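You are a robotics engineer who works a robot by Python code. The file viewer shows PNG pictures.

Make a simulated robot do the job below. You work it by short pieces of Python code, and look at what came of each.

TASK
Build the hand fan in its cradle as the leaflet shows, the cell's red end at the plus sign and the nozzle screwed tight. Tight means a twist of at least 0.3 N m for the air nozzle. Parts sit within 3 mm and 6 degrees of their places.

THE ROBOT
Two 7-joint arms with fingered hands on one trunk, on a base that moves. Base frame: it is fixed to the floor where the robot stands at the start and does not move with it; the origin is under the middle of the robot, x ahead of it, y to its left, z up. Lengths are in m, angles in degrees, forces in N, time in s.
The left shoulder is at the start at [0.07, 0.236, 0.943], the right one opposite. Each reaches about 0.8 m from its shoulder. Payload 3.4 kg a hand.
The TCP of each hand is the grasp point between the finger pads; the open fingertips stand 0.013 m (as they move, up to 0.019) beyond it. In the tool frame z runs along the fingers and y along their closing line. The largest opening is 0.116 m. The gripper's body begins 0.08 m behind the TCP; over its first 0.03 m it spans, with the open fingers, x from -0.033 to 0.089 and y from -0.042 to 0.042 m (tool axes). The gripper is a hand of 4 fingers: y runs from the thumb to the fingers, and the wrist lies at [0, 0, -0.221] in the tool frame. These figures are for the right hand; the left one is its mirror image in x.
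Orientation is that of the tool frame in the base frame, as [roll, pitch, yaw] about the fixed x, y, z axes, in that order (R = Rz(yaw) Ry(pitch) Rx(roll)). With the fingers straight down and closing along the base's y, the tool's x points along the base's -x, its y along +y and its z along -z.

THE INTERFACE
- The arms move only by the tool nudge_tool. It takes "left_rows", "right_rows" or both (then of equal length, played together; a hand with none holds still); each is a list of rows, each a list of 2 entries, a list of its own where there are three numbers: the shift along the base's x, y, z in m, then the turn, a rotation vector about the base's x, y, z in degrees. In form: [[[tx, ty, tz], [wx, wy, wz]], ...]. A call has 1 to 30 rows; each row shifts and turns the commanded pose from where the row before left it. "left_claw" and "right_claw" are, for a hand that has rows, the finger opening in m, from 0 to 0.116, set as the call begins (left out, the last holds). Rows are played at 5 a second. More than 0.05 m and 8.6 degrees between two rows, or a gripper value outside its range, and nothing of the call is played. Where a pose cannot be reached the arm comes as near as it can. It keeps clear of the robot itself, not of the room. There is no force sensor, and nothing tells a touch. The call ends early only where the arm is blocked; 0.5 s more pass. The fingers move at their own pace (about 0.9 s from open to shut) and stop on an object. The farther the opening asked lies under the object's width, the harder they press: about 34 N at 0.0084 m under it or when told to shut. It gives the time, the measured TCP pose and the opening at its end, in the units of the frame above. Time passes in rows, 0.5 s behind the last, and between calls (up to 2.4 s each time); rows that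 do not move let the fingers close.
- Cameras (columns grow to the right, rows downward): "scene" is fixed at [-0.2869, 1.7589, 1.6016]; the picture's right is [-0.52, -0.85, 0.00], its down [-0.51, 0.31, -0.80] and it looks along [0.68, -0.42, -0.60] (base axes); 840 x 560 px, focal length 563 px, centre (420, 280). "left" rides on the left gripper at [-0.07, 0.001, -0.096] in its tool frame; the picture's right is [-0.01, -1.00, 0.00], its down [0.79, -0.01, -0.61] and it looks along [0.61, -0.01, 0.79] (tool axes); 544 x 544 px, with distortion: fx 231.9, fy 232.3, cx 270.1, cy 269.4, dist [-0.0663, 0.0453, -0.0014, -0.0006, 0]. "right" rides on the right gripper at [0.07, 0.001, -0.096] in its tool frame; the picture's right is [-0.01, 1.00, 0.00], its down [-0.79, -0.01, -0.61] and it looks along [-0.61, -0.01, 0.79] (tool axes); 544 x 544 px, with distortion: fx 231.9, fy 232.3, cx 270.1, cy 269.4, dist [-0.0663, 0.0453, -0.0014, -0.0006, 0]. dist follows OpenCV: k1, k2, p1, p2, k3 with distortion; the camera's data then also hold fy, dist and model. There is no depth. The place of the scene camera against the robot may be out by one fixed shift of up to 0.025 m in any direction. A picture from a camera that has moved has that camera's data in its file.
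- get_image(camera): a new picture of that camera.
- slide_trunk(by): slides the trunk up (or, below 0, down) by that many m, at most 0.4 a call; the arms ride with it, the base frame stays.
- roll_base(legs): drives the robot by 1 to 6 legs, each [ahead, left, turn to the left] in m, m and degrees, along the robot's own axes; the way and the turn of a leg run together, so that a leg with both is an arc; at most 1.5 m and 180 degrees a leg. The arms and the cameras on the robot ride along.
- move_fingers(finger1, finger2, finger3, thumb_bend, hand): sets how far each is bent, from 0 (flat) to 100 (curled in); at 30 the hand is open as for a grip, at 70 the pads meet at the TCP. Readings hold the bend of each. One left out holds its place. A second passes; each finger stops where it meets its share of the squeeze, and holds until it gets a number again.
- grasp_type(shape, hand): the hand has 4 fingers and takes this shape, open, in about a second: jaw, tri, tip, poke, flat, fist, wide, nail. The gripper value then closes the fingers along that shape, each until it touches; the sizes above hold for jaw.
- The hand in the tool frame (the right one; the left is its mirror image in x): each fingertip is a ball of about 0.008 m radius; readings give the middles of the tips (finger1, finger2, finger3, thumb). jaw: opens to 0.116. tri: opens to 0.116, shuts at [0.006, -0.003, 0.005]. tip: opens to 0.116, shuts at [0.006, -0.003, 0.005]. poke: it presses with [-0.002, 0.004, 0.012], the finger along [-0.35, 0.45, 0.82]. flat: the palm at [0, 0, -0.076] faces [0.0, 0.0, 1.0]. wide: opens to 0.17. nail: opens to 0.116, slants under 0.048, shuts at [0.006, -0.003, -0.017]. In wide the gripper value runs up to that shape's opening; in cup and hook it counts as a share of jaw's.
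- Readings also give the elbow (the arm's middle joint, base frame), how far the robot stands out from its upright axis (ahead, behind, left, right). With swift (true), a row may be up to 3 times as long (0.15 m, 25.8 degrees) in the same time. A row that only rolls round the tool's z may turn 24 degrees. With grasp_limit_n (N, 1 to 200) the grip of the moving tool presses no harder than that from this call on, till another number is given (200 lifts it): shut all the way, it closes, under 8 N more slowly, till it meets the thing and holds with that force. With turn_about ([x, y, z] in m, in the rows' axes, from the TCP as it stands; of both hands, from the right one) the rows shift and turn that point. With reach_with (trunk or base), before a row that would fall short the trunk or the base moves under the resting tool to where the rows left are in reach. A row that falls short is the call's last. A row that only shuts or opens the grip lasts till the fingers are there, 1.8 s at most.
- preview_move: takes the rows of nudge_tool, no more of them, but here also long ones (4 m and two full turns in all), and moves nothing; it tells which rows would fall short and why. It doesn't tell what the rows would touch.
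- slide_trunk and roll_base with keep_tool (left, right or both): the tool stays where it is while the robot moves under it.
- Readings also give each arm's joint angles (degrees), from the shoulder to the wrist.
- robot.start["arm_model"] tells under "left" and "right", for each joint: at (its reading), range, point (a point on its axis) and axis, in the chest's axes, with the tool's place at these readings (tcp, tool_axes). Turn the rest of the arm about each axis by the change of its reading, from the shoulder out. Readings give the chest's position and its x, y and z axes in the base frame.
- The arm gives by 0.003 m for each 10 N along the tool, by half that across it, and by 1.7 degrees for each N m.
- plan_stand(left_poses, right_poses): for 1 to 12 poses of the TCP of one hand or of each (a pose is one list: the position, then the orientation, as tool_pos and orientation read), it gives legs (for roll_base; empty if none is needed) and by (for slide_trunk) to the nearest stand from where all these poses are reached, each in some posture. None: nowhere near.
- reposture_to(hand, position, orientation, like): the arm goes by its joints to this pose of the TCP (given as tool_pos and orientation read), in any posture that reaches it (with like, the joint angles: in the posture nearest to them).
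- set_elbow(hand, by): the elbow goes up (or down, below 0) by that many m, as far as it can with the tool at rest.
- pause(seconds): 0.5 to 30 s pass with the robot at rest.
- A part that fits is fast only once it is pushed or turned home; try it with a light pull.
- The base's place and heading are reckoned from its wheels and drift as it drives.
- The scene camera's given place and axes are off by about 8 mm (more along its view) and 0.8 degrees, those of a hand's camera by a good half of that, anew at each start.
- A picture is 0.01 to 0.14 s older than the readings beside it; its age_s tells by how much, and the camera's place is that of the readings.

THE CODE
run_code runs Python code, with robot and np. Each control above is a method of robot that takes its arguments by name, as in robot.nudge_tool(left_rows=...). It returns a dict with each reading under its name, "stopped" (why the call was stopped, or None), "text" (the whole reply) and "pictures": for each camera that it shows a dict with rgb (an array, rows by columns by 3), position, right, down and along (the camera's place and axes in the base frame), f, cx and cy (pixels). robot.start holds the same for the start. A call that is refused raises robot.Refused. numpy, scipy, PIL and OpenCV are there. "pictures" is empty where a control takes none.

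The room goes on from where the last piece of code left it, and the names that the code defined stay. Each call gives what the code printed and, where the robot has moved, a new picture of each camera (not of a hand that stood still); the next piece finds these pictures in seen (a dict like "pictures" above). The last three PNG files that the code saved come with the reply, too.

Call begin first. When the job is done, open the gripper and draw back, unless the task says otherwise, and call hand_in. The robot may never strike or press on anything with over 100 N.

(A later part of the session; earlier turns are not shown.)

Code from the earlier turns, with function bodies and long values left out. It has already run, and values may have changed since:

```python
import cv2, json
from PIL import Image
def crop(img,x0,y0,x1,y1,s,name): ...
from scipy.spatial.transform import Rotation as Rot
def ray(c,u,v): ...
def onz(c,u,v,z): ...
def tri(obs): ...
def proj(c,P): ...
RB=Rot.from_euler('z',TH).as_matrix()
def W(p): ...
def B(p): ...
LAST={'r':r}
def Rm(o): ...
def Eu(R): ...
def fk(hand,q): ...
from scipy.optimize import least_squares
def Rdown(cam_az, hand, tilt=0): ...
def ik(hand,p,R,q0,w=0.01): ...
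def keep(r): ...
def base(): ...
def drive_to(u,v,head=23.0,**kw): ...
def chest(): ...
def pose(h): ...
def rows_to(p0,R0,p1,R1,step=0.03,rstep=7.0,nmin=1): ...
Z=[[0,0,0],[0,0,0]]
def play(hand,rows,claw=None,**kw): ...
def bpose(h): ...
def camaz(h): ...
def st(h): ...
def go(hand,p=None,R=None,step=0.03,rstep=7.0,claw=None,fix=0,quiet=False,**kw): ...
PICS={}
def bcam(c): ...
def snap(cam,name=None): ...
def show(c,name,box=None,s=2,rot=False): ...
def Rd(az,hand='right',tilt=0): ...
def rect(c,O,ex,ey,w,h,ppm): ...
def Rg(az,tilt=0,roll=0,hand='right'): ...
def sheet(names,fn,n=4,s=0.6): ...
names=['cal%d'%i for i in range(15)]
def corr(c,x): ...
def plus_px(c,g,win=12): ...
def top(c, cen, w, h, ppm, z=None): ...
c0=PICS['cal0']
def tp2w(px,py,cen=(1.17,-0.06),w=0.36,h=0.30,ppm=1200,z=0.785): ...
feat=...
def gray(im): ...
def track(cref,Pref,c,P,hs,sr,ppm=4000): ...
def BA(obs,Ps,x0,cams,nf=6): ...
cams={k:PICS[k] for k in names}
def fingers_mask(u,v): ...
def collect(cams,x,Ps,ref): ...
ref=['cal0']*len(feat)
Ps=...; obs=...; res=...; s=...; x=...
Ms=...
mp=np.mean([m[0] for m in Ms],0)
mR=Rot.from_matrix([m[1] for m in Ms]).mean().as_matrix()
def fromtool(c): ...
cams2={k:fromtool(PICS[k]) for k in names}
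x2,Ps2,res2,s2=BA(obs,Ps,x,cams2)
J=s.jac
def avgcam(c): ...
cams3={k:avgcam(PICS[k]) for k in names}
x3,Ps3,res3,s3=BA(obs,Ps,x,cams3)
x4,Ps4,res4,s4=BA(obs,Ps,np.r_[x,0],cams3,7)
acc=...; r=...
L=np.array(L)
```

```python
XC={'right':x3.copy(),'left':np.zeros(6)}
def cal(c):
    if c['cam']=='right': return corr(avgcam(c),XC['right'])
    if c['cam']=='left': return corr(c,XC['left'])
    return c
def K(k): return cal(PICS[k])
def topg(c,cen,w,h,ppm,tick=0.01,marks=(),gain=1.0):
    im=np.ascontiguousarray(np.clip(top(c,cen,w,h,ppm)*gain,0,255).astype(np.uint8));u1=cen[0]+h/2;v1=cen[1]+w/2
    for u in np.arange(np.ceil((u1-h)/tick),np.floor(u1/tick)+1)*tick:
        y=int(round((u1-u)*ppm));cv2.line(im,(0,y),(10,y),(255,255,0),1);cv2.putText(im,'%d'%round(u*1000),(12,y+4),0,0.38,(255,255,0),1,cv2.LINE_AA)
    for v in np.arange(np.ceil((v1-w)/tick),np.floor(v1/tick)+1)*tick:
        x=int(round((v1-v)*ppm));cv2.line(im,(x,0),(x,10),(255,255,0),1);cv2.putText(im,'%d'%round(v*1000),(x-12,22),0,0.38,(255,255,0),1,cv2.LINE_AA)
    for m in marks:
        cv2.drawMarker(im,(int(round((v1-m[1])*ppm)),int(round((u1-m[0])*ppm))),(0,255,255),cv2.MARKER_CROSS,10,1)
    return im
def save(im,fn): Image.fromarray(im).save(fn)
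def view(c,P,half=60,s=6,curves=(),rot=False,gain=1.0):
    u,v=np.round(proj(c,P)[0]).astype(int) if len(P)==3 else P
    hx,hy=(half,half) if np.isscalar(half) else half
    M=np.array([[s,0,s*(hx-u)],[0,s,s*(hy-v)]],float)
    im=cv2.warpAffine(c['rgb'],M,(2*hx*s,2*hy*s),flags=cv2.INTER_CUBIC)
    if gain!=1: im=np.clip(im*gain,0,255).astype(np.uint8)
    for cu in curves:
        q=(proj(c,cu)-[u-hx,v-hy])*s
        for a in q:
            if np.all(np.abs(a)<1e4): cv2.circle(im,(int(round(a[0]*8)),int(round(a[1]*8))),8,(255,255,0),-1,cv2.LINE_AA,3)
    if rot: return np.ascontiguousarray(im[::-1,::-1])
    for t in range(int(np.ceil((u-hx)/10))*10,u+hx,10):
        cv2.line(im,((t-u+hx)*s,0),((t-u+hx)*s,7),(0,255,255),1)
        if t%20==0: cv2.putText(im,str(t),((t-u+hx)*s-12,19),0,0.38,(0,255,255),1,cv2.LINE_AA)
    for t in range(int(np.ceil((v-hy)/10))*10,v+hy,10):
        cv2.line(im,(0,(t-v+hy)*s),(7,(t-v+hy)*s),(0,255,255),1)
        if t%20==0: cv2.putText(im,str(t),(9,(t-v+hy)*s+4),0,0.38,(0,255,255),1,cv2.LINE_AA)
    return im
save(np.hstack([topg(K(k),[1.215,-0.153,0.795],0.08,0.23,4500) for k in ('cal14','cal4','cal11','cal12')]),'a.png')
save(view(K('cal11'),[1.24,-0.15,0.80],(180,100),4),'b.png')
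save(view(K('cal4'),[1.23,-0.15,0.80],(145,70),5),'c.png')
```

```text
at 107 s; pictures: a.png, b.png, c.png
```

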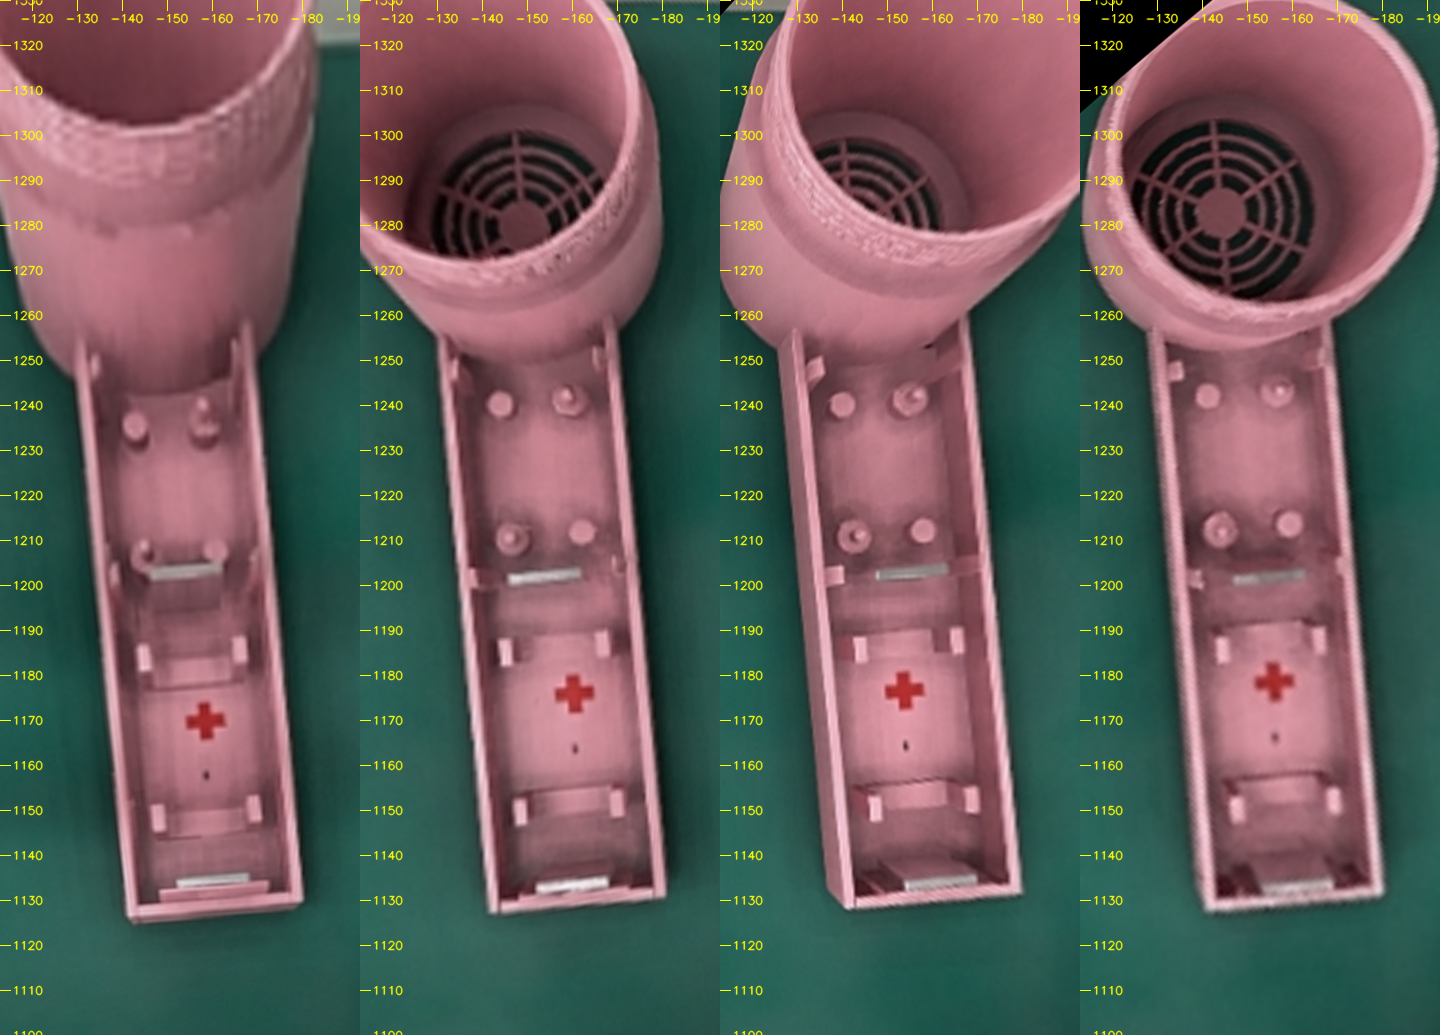

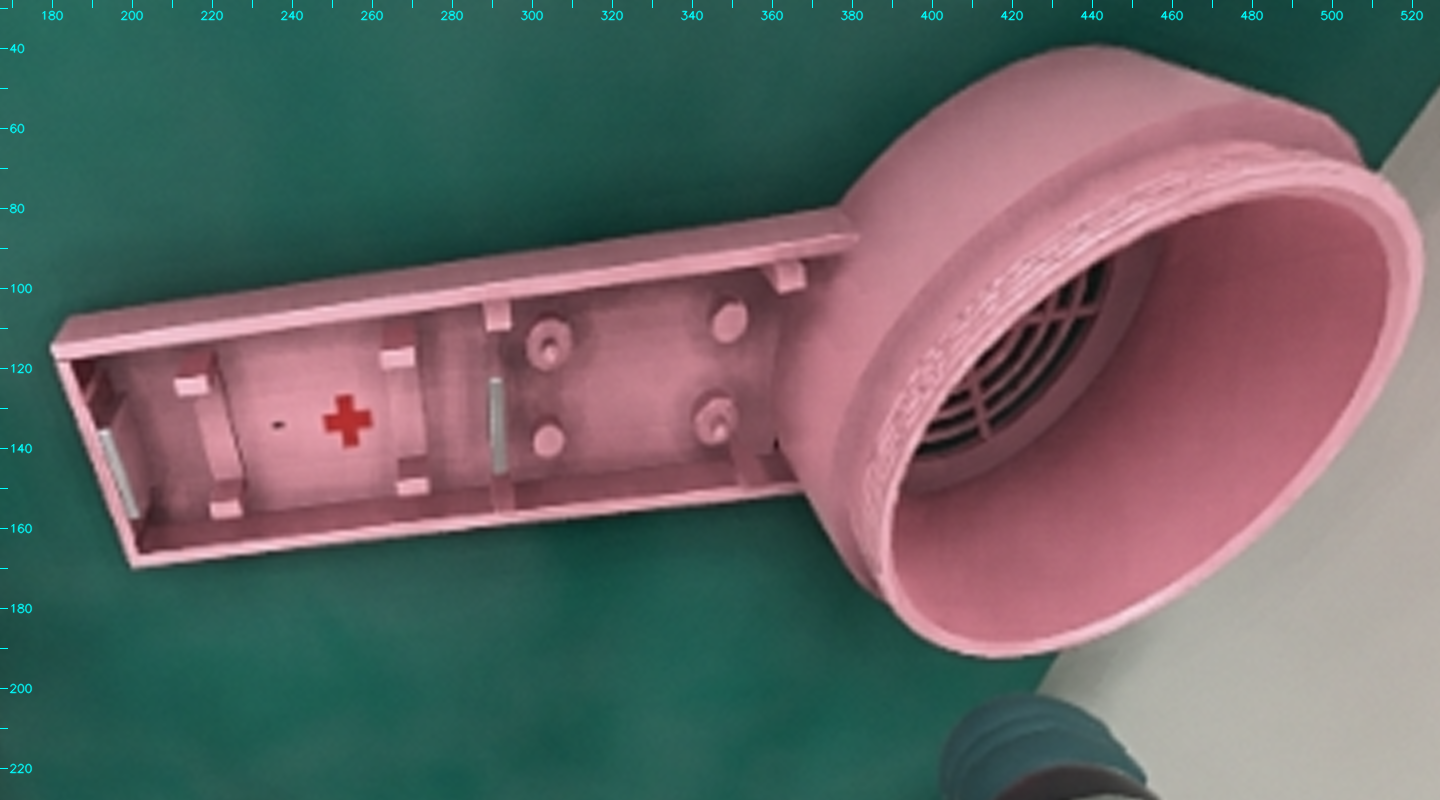

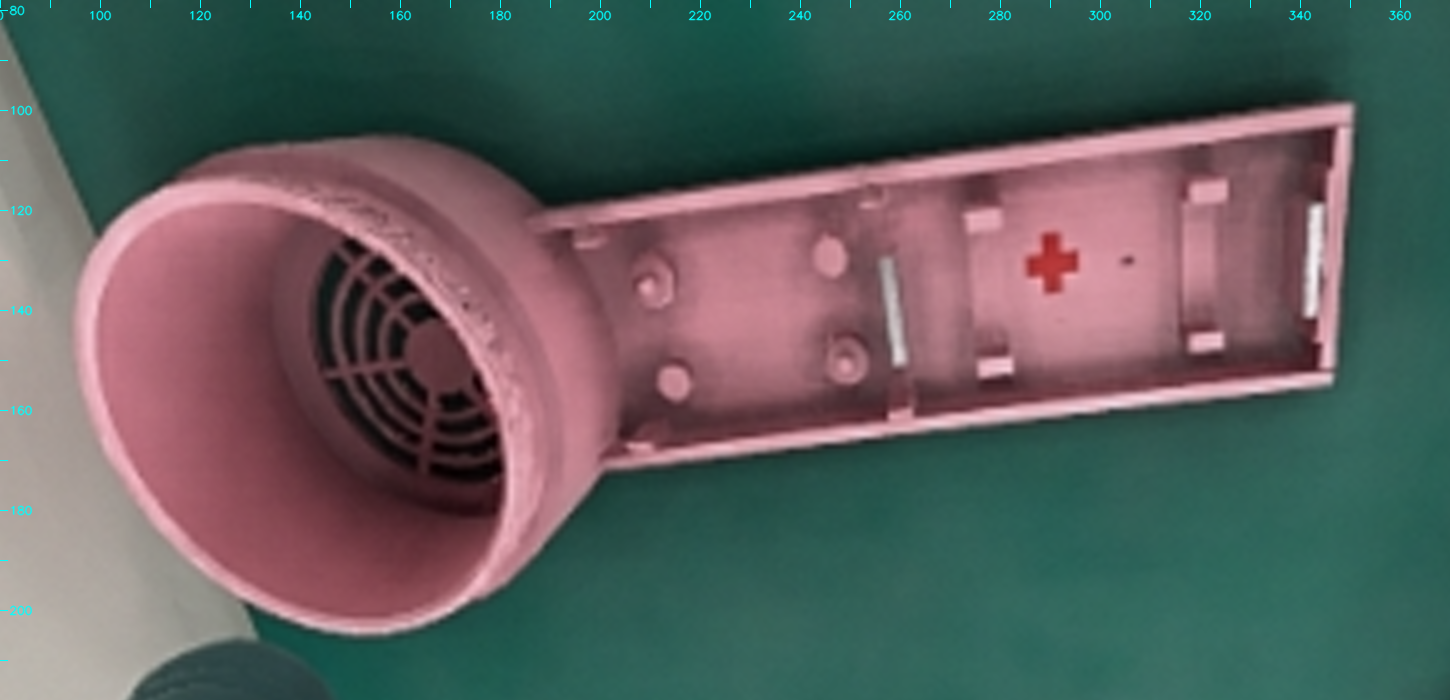

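```python
A=K('cal11');Bc=K('cal4')
pts=dict(cL=((52,349),(1333,383)),cR=((133,568),(1353,103)),plus=((348,420),(1051,262)),postA=((729,320),(674,383)),postB=((548,440),(829,256)),pinC=((549,352),(846,360)),pinD=((718,425),(649,288)),pL=((497,380),(899,365)),pR=((499,473),(886,258)),mL=((104,430),(1310,317)),mR=((133,516),(1317,203)),s1=((190,385),(1205,342)),s2=((226,508),(1207,190)),s3=((397,356),(994,365)),s4=((413,485),(983,218)),t1=((498,322),(900,413)),t2=((791,281),(640,447)))
BP={}
for n,(a,b) in pts.items():
    BP[n],e=tri([(A,167+a[0]/4,28+a[1]/4),(Bc,80+b[0]/5,78+b[1]/5)]);print(n,BP[n],round(e[0],4))
from scipy.ndimage import map_coordinates,gaussian_filter
def circ(cen,r,n=48,a0=0,a1=360,R=None):
    a=np.radians(np.linspace(a0,a1,n,endpoint=(a1-a0<360)));q=np.c_[r*np.cos(a),r*np.sin(a),0*a]
    return np.array(cen)+(q if R is None else q@R.T)
def seg(a,b,n=12): return np.array(a)+np.linspace(0.08,0.92,n)[:,None]*(np.array(b)-np.array(a))
def edgefit(model,x0,cs,srs=(4,2.5,1.5),chan=None,pol=0,minG=4,prior=None,verbose=True,mask=None):
    # model(x,i)-> list of curves (N,3) for camera i
    x=np.array(x0,float)
    ims=[gaussian_filter(c['rgb'].astype(float),(0.6,0.6,0)) for c in cs]
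    for sr in srs:
        M=[]
        for i,c in enumerate(cs):
            for j,cu in enumerate(model(x,i)):
                q=proj(c,cu);t=np.gradient(q,axis=0);t/=np.linalg.norm(t,axis=1)[:,None]+1e-9;n=np.c_[t[:,1],-t[:,0]]
                ds=np.arange(-sr-0.5,sr+0.51,0.125);pp=q[:,None]+ds[None,:,None]*n[:,None]
                val=np.stack([map_coordinates(ims[i][...,k],[pp[...,1],pp[...,0]],order=3,prefilter=False,mode='nearest') for k in range(3)],-1)
                g=val[:,8:]-val[:,:-8];d2=ds[4:-4]
                pj=pol[j] if isinstance(pol,(list,tuple)) else pol
                if chan is not None: G=g@np.array(chan,float);G=G*pj if pj else np.abs(G)
                else: G=np.linalg.norm(g,axis=-1)/1.7
                k=G.argmax(1);gm=G.max(1)
                ok=(gm>minG)&(k>0)&(k<len(d2)-1)&(q.min(1)>3)&(q[:,0]<c['rgb'].shape[1]-4)&(q[:,1]<c['rgb'].shape[0]-4)
                if mask is not None: ok&=mask(c,q)
                M.append((i,j,ok,q+d2[k][:,None]*n,n))
        def f(y):
            cache={};out=[]
            for i,j,ok,m,n in M:
                if i not in cache: cache[i]=model(y,i)
                out.append(((proj(cs[i],cache[i][j])-m)*n).sum(1)[ok])
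            if prior is not None: out.append(prior(y))
            return np.concatenate(out)
        s=least_squares(f,x,loss='cauchy',f_scale=0.5,x_scale=1e-3);x=s.x
    if verbose: print('fit',x,'n',len(s.fun),'mad %.2f'%np.median(np.abs(s.fun)))
    return x
rim=[]
for c,pp in ((A,[(1391,290),(1270,197),(1060,272),(893,550),(1020,648)]),(Bc,[(96,330),(240,202),(420,300),(505,490),(370,622)])):
    pass
oa=[(167+X/4,28+Y/4) for X,Y in [(1391,290),(1270,197),(1060,272),(893,550),(1020,648),(1250,510)]]
ob=[(80+X/5,78+Y/5) for X,Y in [(96,330),(240,202),(420,300),(505,490),(370,622),(180,520)]]
def fcirc(obs,x0):
    def f(x): return [np.linalg.norm(onz(c,u,v,x[2])[:2]-x[:2])-x[3] for c,u,v in obs]
    s=least_squares(f,x0);return s.x,np.abs(s.fun).max()
xr,e=fcirc([(A,*p) for p in oa]+[(Bc,*p) for p in ob],[1.28,-0.146,0.83,0.026]);print(xr,e)
cs=[K(k) for k in ('cal14','cal4','cal11','cal12','cal10','cal6','cal9','cal1')]
xr=edgefit(lambda x,i:[circ(x[:3],x[3])],xr,cs,srs=(2,1.5),chan=[1,1,1],pol=0)
save(np.vstack([np.hstack([view(c,xr[:3],60,3,[circ(xr[:3],xr[3])]) for c in cc]) for cc in (cs[:4],cs[4:])]),'a.png')
```

```text
cL [ 1.1273 -0.1416  0.7938] 0.0006
cR [ 1.1309 -0.1809  0.7936] 0.0005
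plus [ 1.1754 -0.1591  0.7816] 0.0003
postA [ 1.2422 -0.1424  0.7868] 0.0001
postB [ 1.213  -0.1614  0.7867] 0.0002
pinC [ 1.2113 -0.1458  0.7894] 0.0004
pinD [ 1.2433 -0.1579  0.79  ] 0.0002
pL [ 1.2018 -0.1466  0.7988] 0.0005
pR [ 1.203  -0.1622  0.798 ] 0.0004
mL [ 1.1341 -0.1527  0.7986] 0.0005
mR [ 1.1351 -0.1684  0.7975] 0.0003
s1 [ 1.1495 -0.1481  0.7929] 0.0002
s2 [ 1.1516 -0.17    0.7923] 0.0003
s3 [ 1.1854 -0.1449  0.7919] 0.0002
s4 [ 1.1874 -0.1668  0.792 ] 0.0004
t1 [ 1.2018 -0.1387  0.7971] 0.0003
t2 [ 1.2477 -0.1342  0.7968] 0.0002
[ 1.2856 -0.1465  0.8338  0.0279] 0.0015908949117903297
fit [ 1.2863 -0.1466  0.8336  0.028 ] n 320 mad 0.28
at 107 s; pictures: a.png
```

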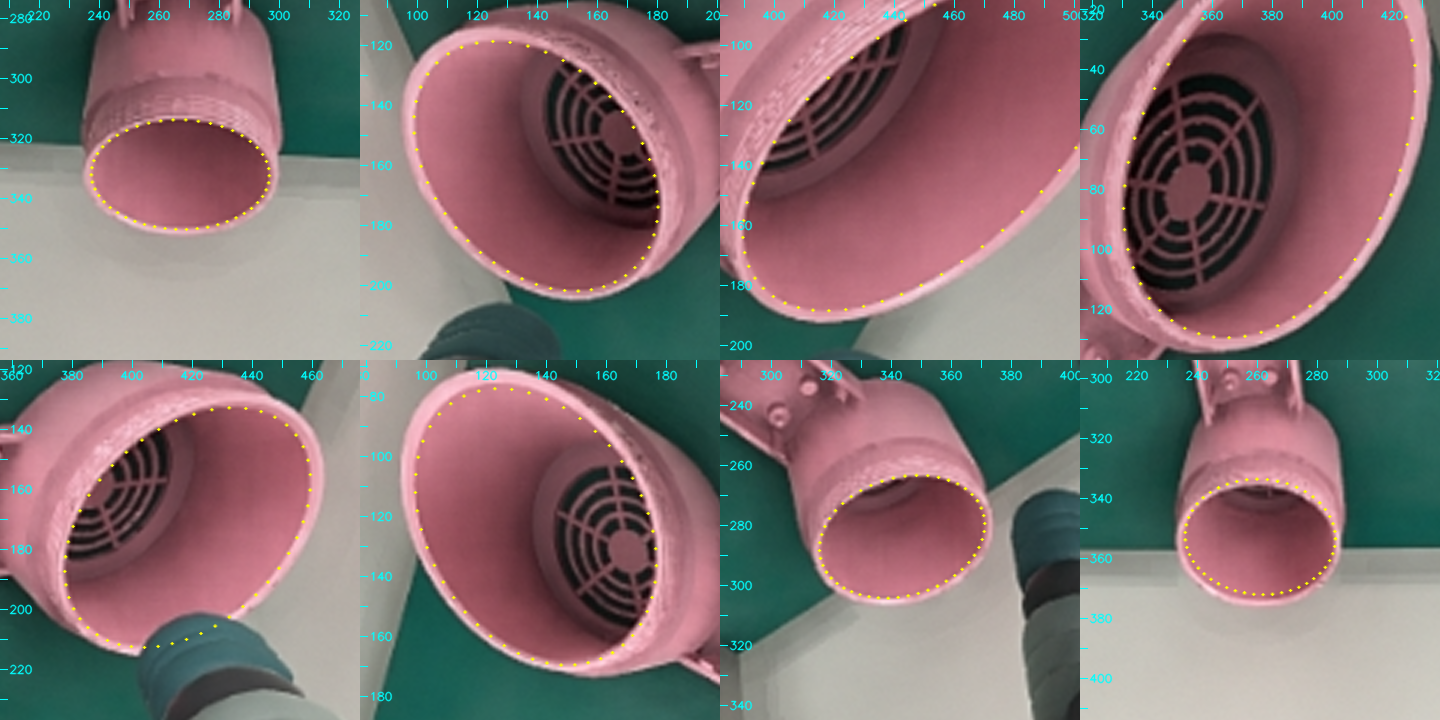

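```python
ang=np.degrees(np.arctan2(0.01465,0.1572));ex=-np.array([np.cos(np.radians(ang)),np.sin(np.radians(ang)),0]);ez=np.array([0,0,1.]);ey=np.cross(ez,ex)
O=np.array([1.2863,-0.1466,0.780]);BM={k:np.array([ex,ey,ez])@(v-O) for k,v in BP.items()}
for k,v in BM.items(): print(k,(v*1000).round(1))
go('right',[1.20,-0.155,0.90],Rd(180+ang))
def grip(h,w,n=4,**kw):
    r=play(h,[Z]*n,claw=w,**kw);return r
ims=[]
for w in (0.08,0.06,0.04,0.02,0.0):
    r=grip('right',w);print(w,r['right_gripper_width'],r['right_bend'],r['right_fingertips'])
    c=snap('right','jaw%d'%(w*1000));c['tips']=np.array(r['right_fingertips'])
    cc=cal(c);T=c['tp']+c['tips']@c['tR'].T
    ims.append(view(cc,(270,290),(120,160),2,[T]))
save(np.hstack(ims[1:4]),'a.png')
```

```text
cL [157.8 -19.7  13.8]
cR [157.9  19.7  13.6]
plus [111.6   2.2   1.6]
postA [43.5 -8.2  6.8]
postB [74.4  8.   6.7]
pinC [74.6 -7.8  9.4]
pinD [43.9  7.3 10. ]
pL [84.2 -7.9 18.8]
pR [84.4  7.8 18. ]
mL [152.1  -8.1  18.6]
mR [152.6   7.7  17.5]
s1 [136.3 -11.2  12.9]
s2 [136.3  10.8  12.3]
s3 [100.3 -11.   11.9]
s4 [100.4  10.9  12. ]
t1 [ 83.3 -15.7  17.1]
t2 [ 37.3 -15.9  16.8]
right B [ 1.1994 -0.1566  0.9013] az 185.5 z [ 0.003  0.002 -1.   ] w 0.1159 q [79.9, 57.8, -88.6, 93.6, 84.2, -82.8, -59.5] t 107.5
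0.08 0.0797 [43.0, 43.0, 43.0, 43.0] [[0.0191, 0.0475, 0.0043], [-0.0188, 0.048, 0.004], [-0.0195, -0.0475, 0.0048], [0.0186, -0.0477, 0.0047]]
0.06 0.0595 [49.0, 49.0, 49.0, 50.0] [[0.0189, 0.0375, 0.0054], [-0.0196, 0.038, 0.0046], [-0.019, -0.0382, 0.0056], [0.0194, -0.0375, 0.0052]]
0.04 0.0394 [56.0, 56.0, 56.0, 56.0] [[0.0194, 0.0274, 0.0044], [-0.0189, 0.0282, 0.005], [-0.0188, -0.0275, 0.0053], [0.0191, -0.0285, 0.0058]]
0.02 0.0209 [63.0, 63.0, 63.0, 63.0] [[0.019, 0.0178, 0.0041], [-0.0187, 0.0178, 0.0038], [-0.0191, -0.0185, 0.0045], [0.0189, -0.0182, 0.0047]]
0.0 0.0003 [71.0, 72.0, 72.0, 71.0] [[0.0191, 0.0075, 0.0037], [-0.0189, 0.0041, 0.0038], [-0.0188, -0.0038, 0.0029], [0.0192, -0.0024, 0.0031]]
at 116 s; pictures: scene, right, a.png
```

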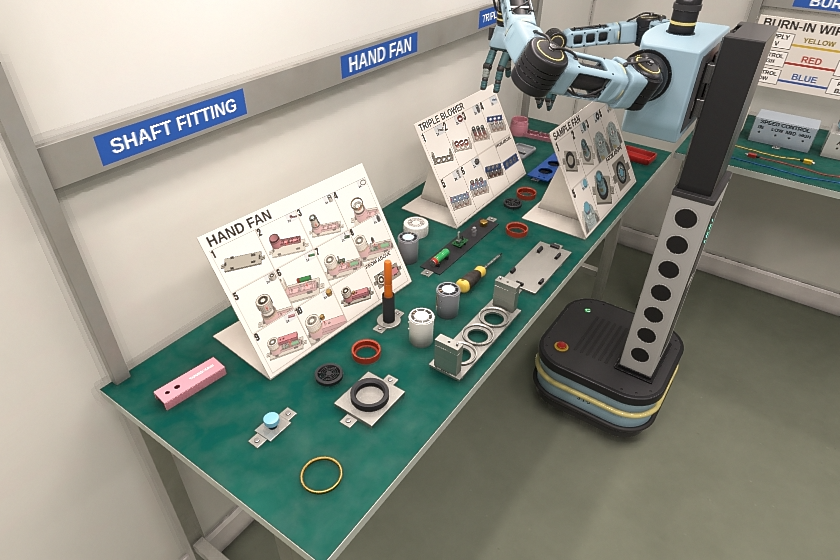

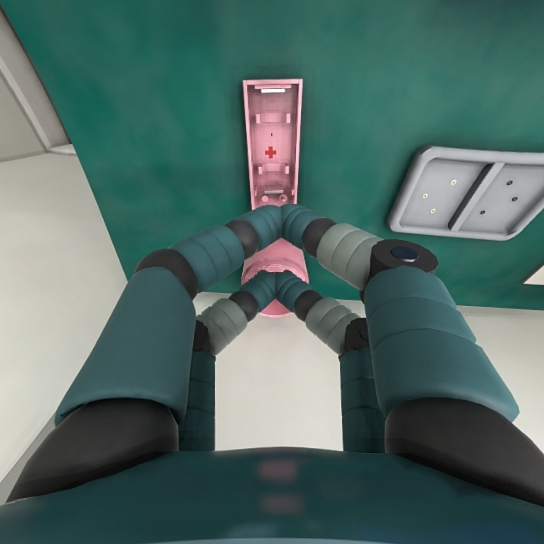

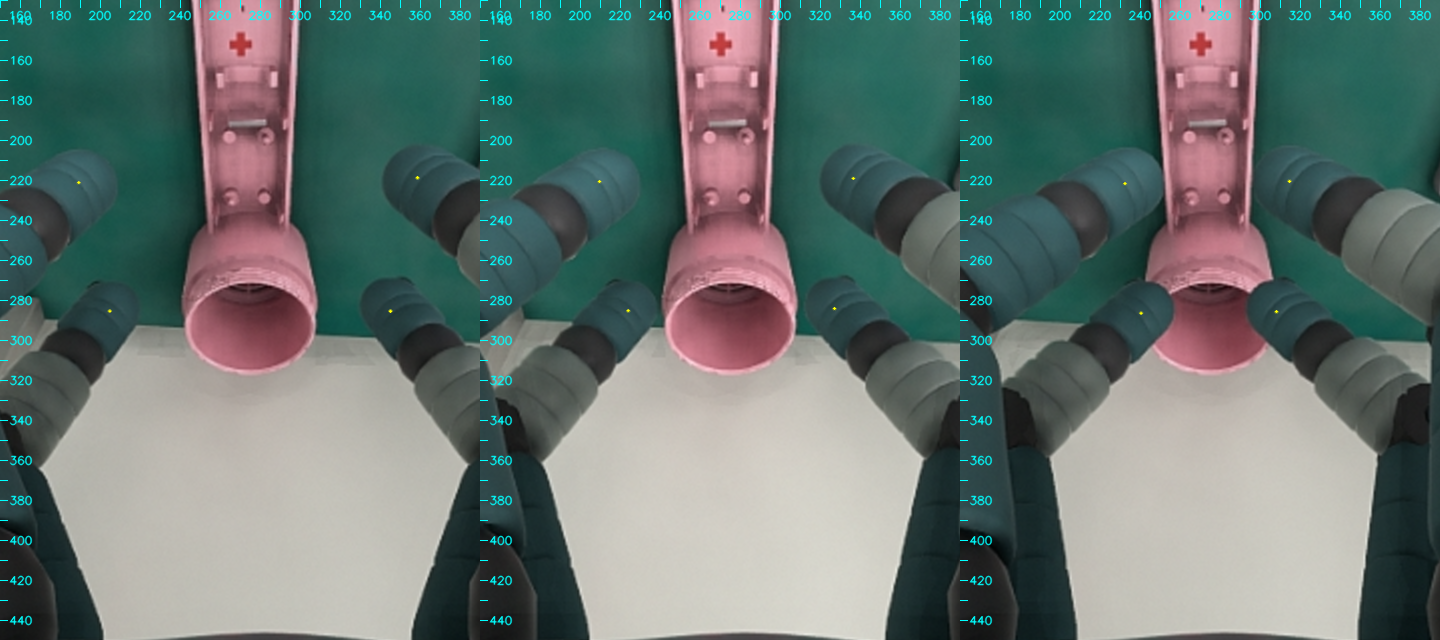

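```python
grip('right',0.08)
go('right',[1.16,-0.12,0.95],Rd(180))
ims=[]
for sh in ('tip','tri','nail'):
    r=keep(robot.grasp_type(shape=sh,hand='right'));print(sh,r['right_gripper_width'],r['right_fingertips'])
    row=[]
    for w in (0.06,0.03,0.012):
        r=grip('right',w);print(w,r['right_gripper_width'],r['right_bend'],r['right_fingertips'])
        c=snap('right','%s%d'%(sh,w*1000));c['tips']=np.array(r['right_fingertips'])
        cc=cal(c);T=c['tp']+c['tips']@c['tR'].T
        row.append(view(cc,(270,300),(240,200),1,[T]))
    ims.append(np.hstack(row))
save(np.vstack(ims),'a.png')
r=keep(robot.grasp_type(shape='jaw',hand='right'))
```

```text
right B [ 1.1588 -0.1189  0.9497] az 179.8 z [ 0.003 -0.002 -1.   ] w 0.0806 q [85.4, 61.0, -87.9, 107.5, 87.0, -88.6, -43.4] t 118.6
tip 0.1158 [[0.0194, 0.0657, 0.0048], [-0.0187, 0.0647, 0.0048], [-0.0186, -0.0658, 0.005], [0.0196, -0.0662, 0.005]]
0.06 0.0595 [50.0, 49.0, 50.0, 49.0] [[0.0194, 0.0374, 0.0046], [-0.019, 0.0381, 0.0054], [-0.0191, -0.038, 0.0055], [0.0187, -0.0375, 0.0051]]
0.03 0.0299 [60.0, 60.0, 60.0, 60.0] [[0.0186, 0.0227, 0.0048], [-0.0195, 0.0221, 0.0056], [-0.0182, -0.0235, 0.0051], [0.0191, -0.0224, 0.0032]]
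0.012 0.0126 [66.0, 67.0, 67.0, 65.0] [[0.0194, 0.0133, 0.005], [-0.0191, 0.0129, 0.0044], [-0.02, -0.0129, 0.0032], [0.0193, -0.0136, 0.0038]]
tri 0.1148 [[0.0194, 0.0642, 0.0054], [-0.0184, 0.0635, 0.0049], [-0.0198, -0.0642, 0.0056], [0.0185, -0.0653, 0.0047]]
0.06 0.0588 [50.0, 50.0, 50.0, 49.0] [[0.0191, 0.0364, 0.0051], [-0.019, 0.0367, 0.0046], [-0.0198, -0.0367, 0.0041], [0.0186, -0.0381, 0.0042]]
0.03 0.0293 [60.0, 60.0, 60.0, 60.0] [[0.0192, 0.0227, 0.0049], [-0.0185, 0.0234, 0.0054], [-0.019, -0.023, 0.0051], [0.0192, -0.0231, 0.0053]]
0.012 0.012 [66.0, 66.0, 66.0, 65.0] [[0.0194, 0.0144, 0.0049], [-0.0193, 0.0134, 0.0052], [-0.0189, -0.0143, 0.0046], [0.0197, -0.0142, 0.0042]]
nail 0.1157 [[0.0186, 0.0638, 0.005], [-0.0189, 0.0642, 0.0054], [-0.0192, -0.0637, 0.005], [0.0194, -0.0647, 0.0051]]
0.06 0.0603 [51.0, 51.0, 51.0, 48.0] [[0.0192, 0.0368, -0.0051], [-0.0186, 0.0368, -0.0058], [-0.0193, -0.0372, -0.0053], [0.0197, -0.0382, -0.0062]]
0.03 0.0295 [64.0, 64.0, 64.0, 48.0] [[0.0188, 0.0232, -0.0172], [-0.0196, 0.0225, -0.0169], [-0.0191, -0.0235, -0.0175], [0.0191, -0.0237, -0.0181]]
0.012 0.0115 [71.0, 71.0, 71.0, 48.0] [[0.0188, 0.014, -0.017], [-0.0188, 0.0143, -0.0164], [-0.0187, -0.0141, -0.0169], [0.0195, -0.0141, -0.0163]]
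at 138 s; pictures: scene, right, a.png
```

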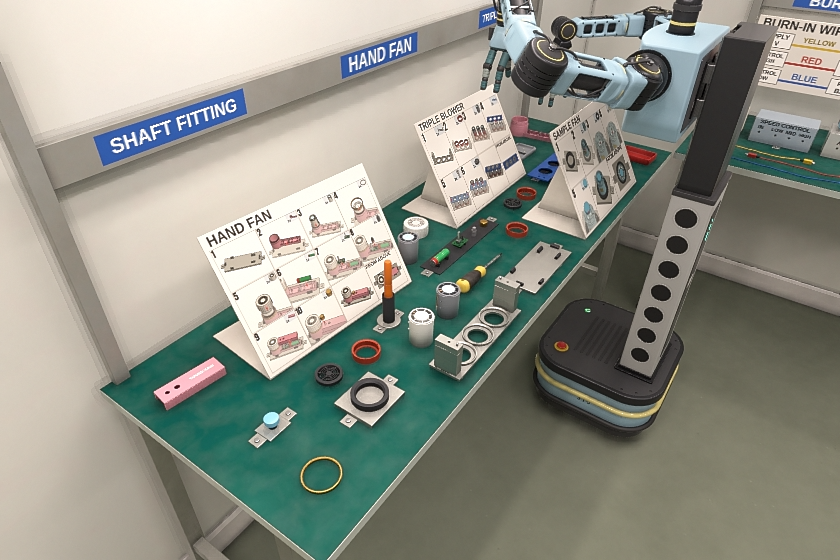

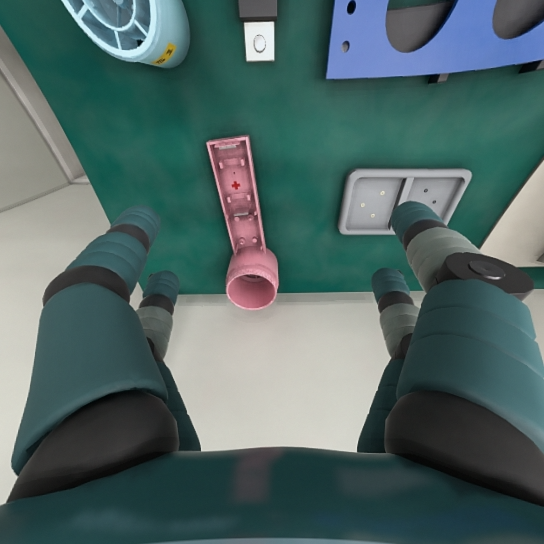

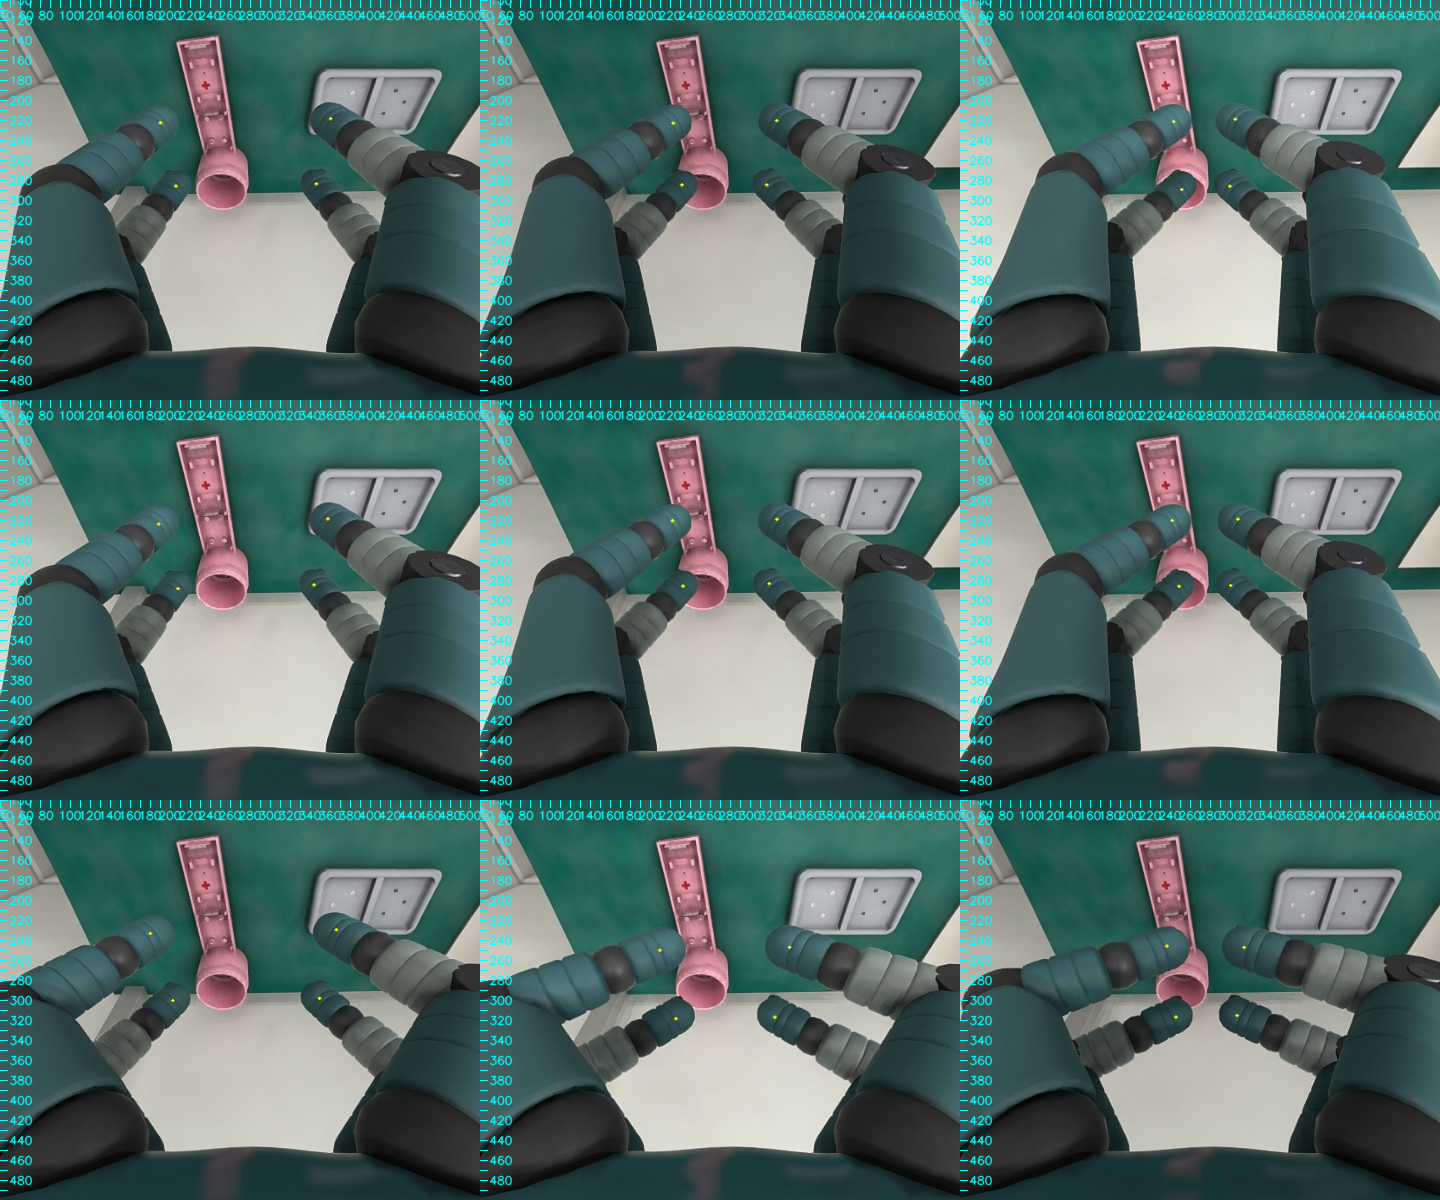

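```python
EST={}
def est_reset(h=None):
    for k in (('left','right') if h is None else (h,)):
        p,R=bpose(k);EST[k]=dict(p=p,R=R,vp=0.25,vr=0.02)
def est_update(h,d,Rdl,contact=False):
    e=EST[h];e['p']=e['p']+d;e['R']=Rdl@e['R'];a=np.degrees(Rot.from_matrix(Rdl).magnitude());n=np.linalg.norm(d)*1000
    p,R=bpose(h);inn=p-e['p'];w=Rot.from_matrix(R@e['R'].T).as_rotvec();e['inn']=inn;e['winn']=np.degrees(w)
    if contact or (n<0.8 and a<0.2): return
    e['vp']+=0.01+(0.003*n)**2+(0.006*a)**2;e['vr']+=0.0005+(0.0005*n)**2+(0.002*a)**2
    if np.linalg.norm(inn)>0.0035 or np.degrees(np.linalg.norm(w))>1.2:
        print('  !! off by',(inn*1000).round(1),np.degrees(w).round(2));return
    k=e['vp']/(e['vp']+0.25);e['p']=e['p']+k*inn;e['vp']*=1-k
    if a>0.5:
        k=e['vr']/(e['vr']+0.02);e['R']=Rot.from_rotvec(k*w).as_matrix()@e['R'];e['vr']*=1-k
def mv(h,p=None,R=None,d=None,step=0.03,rstep=7.5,claw=None,contact=False,hold=0,quiet=False,**kw):
    e=EST[h];p0,R0=e['p'],e['R']
    p1=p0 if p is None else np.array(p,float)
    if d is not None: p1=p1+np.array(d,float)
    R1=R0 if R is None else R
    r=play(h,rows_to(W(p0),RB@R0,W(p1),RB@R1,step,rstep)+[Z]*hold,claw,**kw)
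    if r.get('stopped'): est_reset(h);st(h);return r
    est_update(h,p1-p0,R1@R0.T,contact)
    if not quiet:
        c=e['R'][:,0]*(1 if h=='right' else -1)
        print(h,'est',(e['p']*1000).round(1),'az %.1f'%(np.degrees(np.arctan2(c[1],c[0]))%360),'inn',(e['inn']*1000).round(1),e['winn'].round(1),'w',r[h+'_gripper_width'],'q',np.round(r[h+'_joint angles']).astype(int).tolist())
    return r
_drive=drive_to
def drive(u,v,head=23.0,**kw):
    r=_drive(u,v,head,**kw);est_reset();return r
def trunk(by,**kw):
    r=keep(robot.slide_trunk(by=by,**kw));est_reset();print('chest',B(r['chest position']));return r
def shot(cam,name=None):
    c=snap(cam)
    if cam!='scene':
        c['tips']=np.array(LAST['r'][cam+'_fingertips']);c['ep']=EST[cam]['p'].copy();c['eR']=EST[cam]['R'].copy()
    if name: PICS[name]=c
    return cal(c)
est_reset()
G=O+ex*0.067
mv('right',[G[0],G[1],0.90],Rd(180+ang),claw=0.066)
mv('right',[G[0],G[1],0.85])
mv('right',[G[0],G[1],0.815],step=0.015)
c=shot('right','g0')
def bodycurves(O,ex,ey,ez=np.array([0,0,1.])):
    Rb=np.column_stack([ex,ey,ez]);T=lambda q:O+np.atleast_2d(q)@Rb.T
    return [T(circ([0,0,0.0536],0.028)),T(seg([0.035,0.0197,0.0137],[0.158,0.0197,0.0137],20)),T(seg([0.035,-0.0197,0.0137],[0.158,-0.0197,0.0137],20)),T(seg([0.158,-0.0197,0.0137],[0.158,0.0197,0.0137],8))]
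save(view(c,(270,240),(150,220),2,bodycurves(O,ex,ey)),'a.png')
```

```text
right est [1220.1 -152.3  899.1] az 185.2 inn [ 1.   0.8 -1.6] [-0.1  0.3 -0.2] w 0.0496 q [81, 53, -89, 87, 85, -83, -61]
right est [1219.2 -151.8  850.1] az 185.2 inn [-1.   2.5  0.3] [ 0.   0.2 -0.1] w 0.0655 q [75, 51, -90, 84, 82, -78, -62]
right est [1220.1 -153.1  815.5] az 185.2 inn [ 1.7 -0.8  1.5] [ 0.   0.2 -0.1] w 0.0655 q [73, 49, -93, 80, 82, -73, -63]
at 142 s; pictures: scene, right, a.png
```

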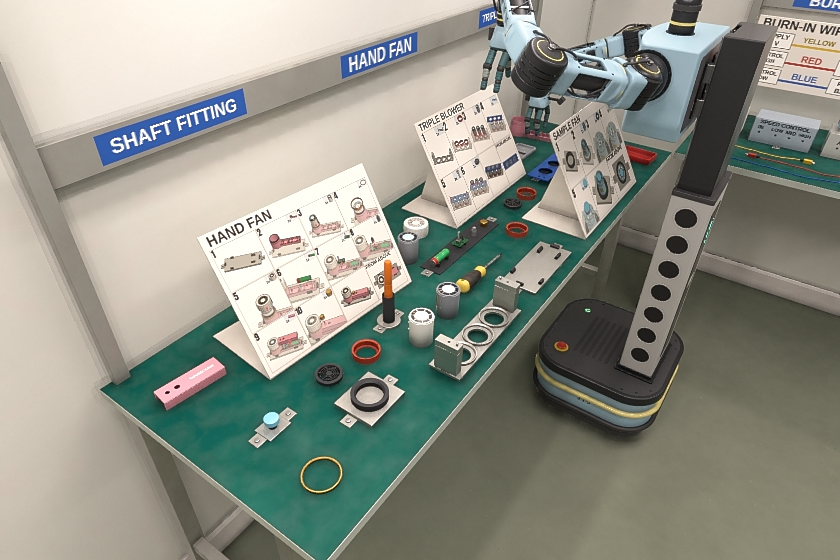

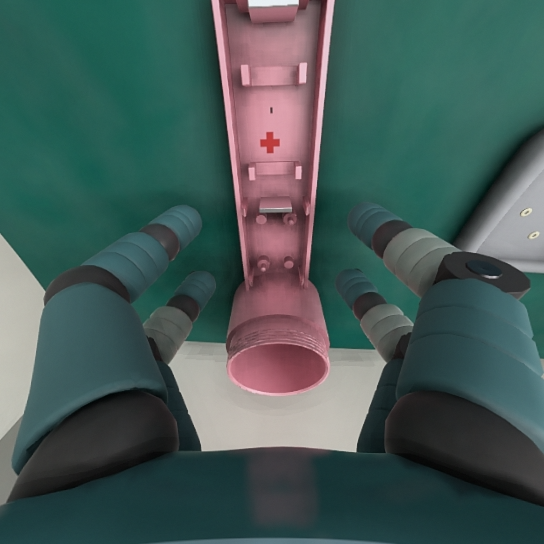

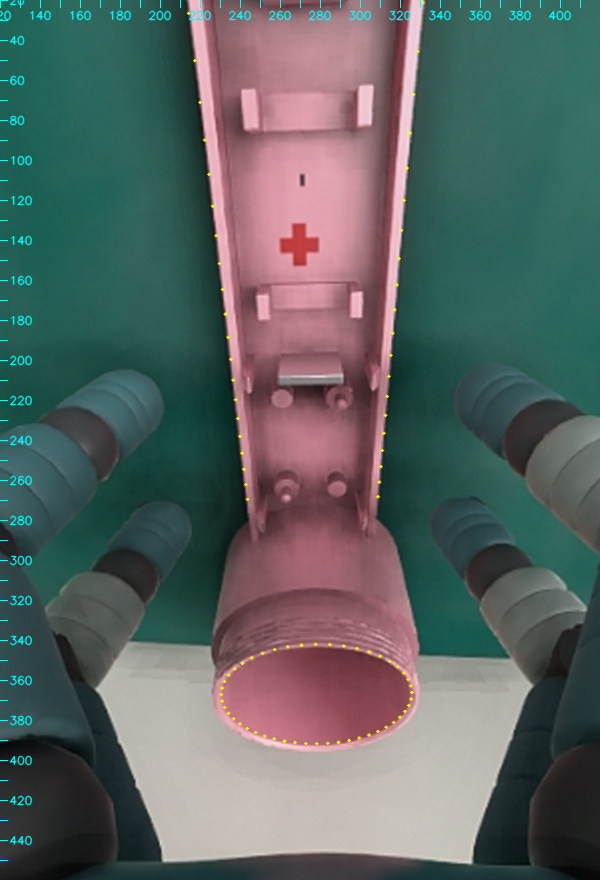

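```python
mv('right',[G[0],G[1],0.803],step=0.006,claw=0.054,hold=2)
mv('right',[G[0],G[1],0.7945],step=0.004)
r=grip('right',0.0,n=6,grasp_limit_n=20);print(r['right_gripper_width'],r['right_fingertips'])
c=shot('right','g1');a=view(c,(270,240),(150,220),2,bodycurves(O,ex,ey))
pg,Rg1=EST['right']['p'].copy(),EST['right']['R'].copy()
mv('right',d=[0,0,0.03],step=0.008)
c=shot('right','g2');b=view(c,(270,240),(150,220),2,bodycurves(O+[0,0,0.03],ex,ey))
save(np.hstack([a,b]),'a.png');print(LAST['r']['right_fingertips'])
```

```text
right est [1219.5 -152.8  802.9] az 185.2 inn [-0.3  0.  -0.5] [-0.1  0.2 -0.1] w 0.0529 q [72, 49, -93, 79, 81, -72, -63]
right est [1219.9 -153.   794.6] az 185.2 inn [ 1.2 -0.7  0.4] [-0.1  0.2 -0.1] w 0.0533 q [71, 48, -93, 78, 81, -71, -64]
0.0357 [[0.0194, 0.0248, 0.0043], [-0.0184, 0.0257, 0.004], [-0.0181, -0.0242, 0.004], [0.0194, -0.0241, 0.0038]]
right est [1220.1 -153.3  825.1] az 185.2 inn [ 0.8 -1.1  2.2] [ 0.   0.2 -0.1] w 0.0357 q [74, 50, -92, 81, 82, -74, -63]
[[0.0194, 0.0248, 0.0043], [-0.0184, 0.0257, 0.004], [-0.0181, -0.0242, 0.004], [0.0194, -0.0241, 0.0038]]
at 147 s; pictures: scene, right, a.png
```

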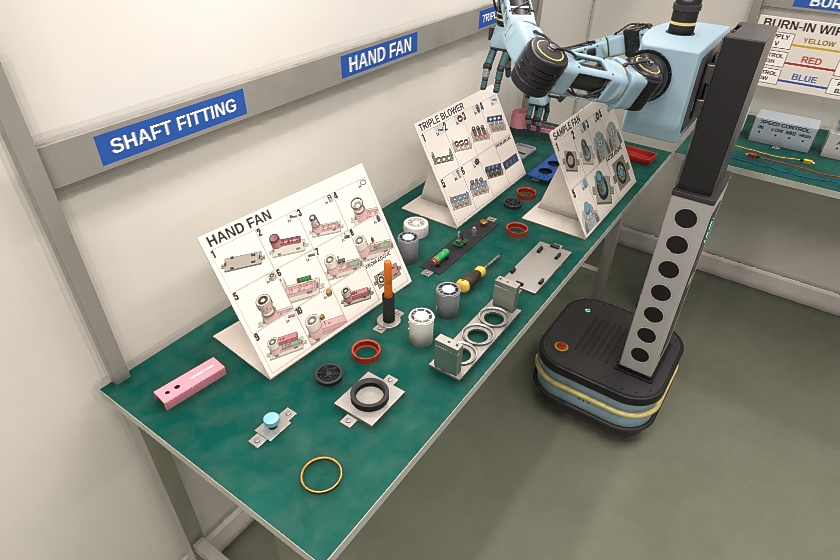

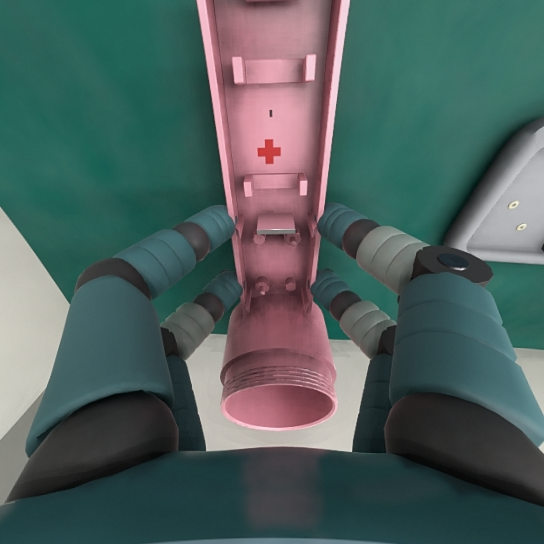

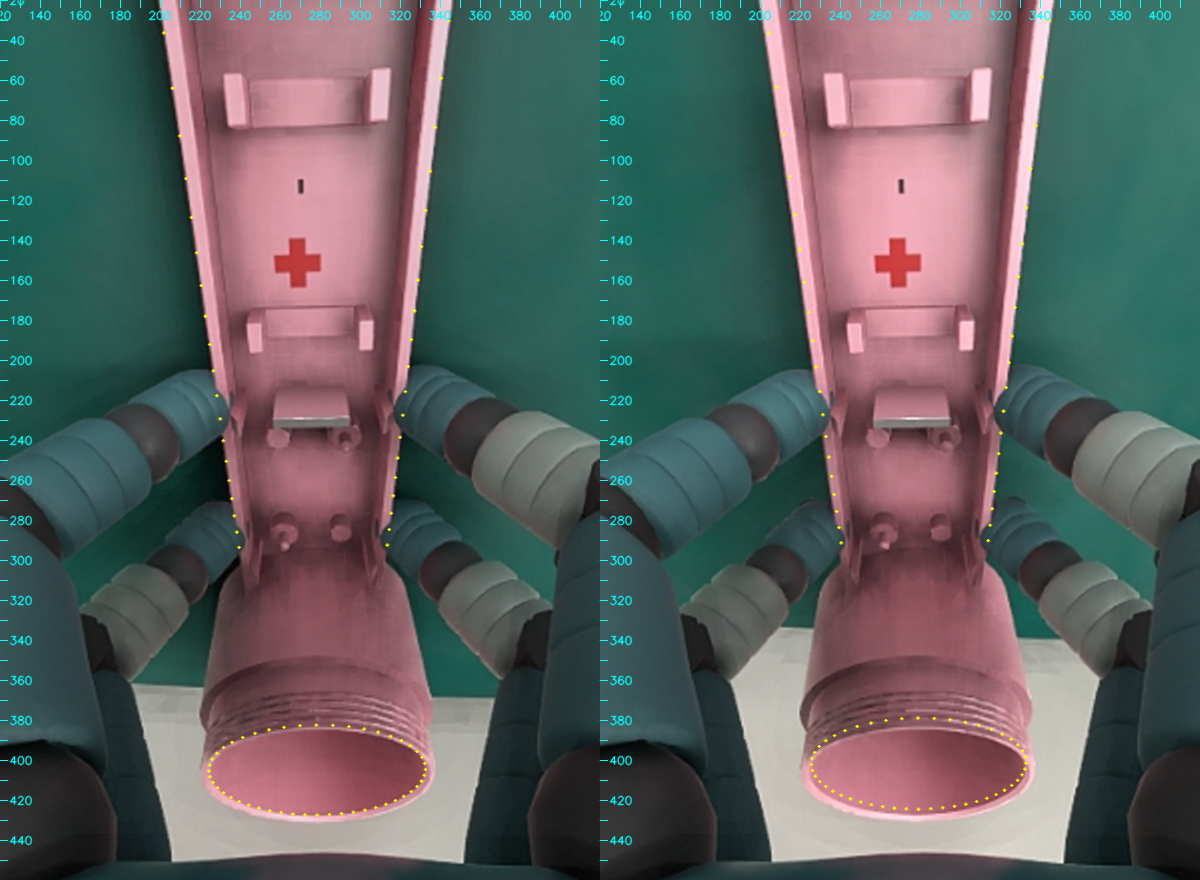

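```python
HB=dict(p=Rg1.T@(O-pg),R=Rg1.T@np.column_stack([ex,ey,ez]));print(HB)
def est_update(h,d,Rdl,contact=False):
    e=EST[h];e['p']=e['p']+d;e['R']=Rdl@e['R'];a=np.degrees(Rot.from_matrix(Rdl).magnitude());n=np.linalg.norm(d)*1000
    p,R=bpose(h);inn=p-e['p'];w=Rot.from_matrix(R@e['R'].T).as_rotvec();e['inn']=inn;e['winn']=np.degrees(w)
    if contact or (n<0.8 and a<0.2): return
    e['vp']+=0.01+(0.003*n)**2+(0.006*a)**2;e['vr']+=0.0005+(0.0005*n)**2+(0.002*a)**2
    if np.linalg.norm(inn)>0.0045 or np.degrees(np.linalg.norm(w))>1.2:
        print('  !! off by',(inn*1000).round(1),np.degrees(w).round(2));return
    k=e['vp']/(e['vp']+0.64);e['p']=e['p']+k*inn;e['vp']*=1-k
    if a>0.5:
        k=e['vr']/(e['vr']+0.03);e['R']=Rot.from_rotvec(k*w).as_matrix()@e['R'];e['vr']*=1-k
def est_reset(h=None):
    for k in (('left','right') if h is None else (h,)):
        p,R=bpose(k);EST[k]=dict(p=p,R=R,vp=0.64,vr=0.03)
mv('right',[1.20,-0.15,0.95],step=0.025)
mv('right',[1.12,-0.11,1.12],Rd(180),step=0.025)
drive(0.45,0.14)
drive(0.45,0.88)
st('right');st('left')
```

```text
{'p': array([-0.0668,  0.0003,  0.0144]), 'R': array([[ 1.    , -0.0021,  0.0028],
       [-0.0021, -1.    , -0.0009],
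       [ 0.0028,  0.0009, -1.    ]])}
right est [1200.4 -150.3  950. ] az 185.2 inn [ 1.5 -1.1  0.1] [ 0.   0.1 -0.1] w 0.0357 q [84, 58, -86, 94, 87, -90, -58]
right est [1121.  -110.9 1119.4] az 180.1 inn [ 2.3 -2.1 -1.4] [-0.1 -0.2  0.3] w 0.0357 q [100, 61, -76, 110, 103, -110, -38]
base [0.4547 0.1445 0.    ] 22.4
base [0.4465 0.8566 0.    ] 23.9
right B [0.8729 0.6062 1.1197] az 181.1 z [ 0.004 -0.002 -1.   ] w 0.0357 q [100.1, 60.6, -75.6, 110.0, 102.9, -109.7, -38.2] t 158.0
left B [0.8454 1.1107 1.1417] az 180.4 z [-0.002 -0.002 -1.   ] w 0.1158 q [112.7, 62.2, -85.2, 112.3, 110.1, -108.4, -36.3] t 158.0
at 158 s; pictures: scene, right, left
```

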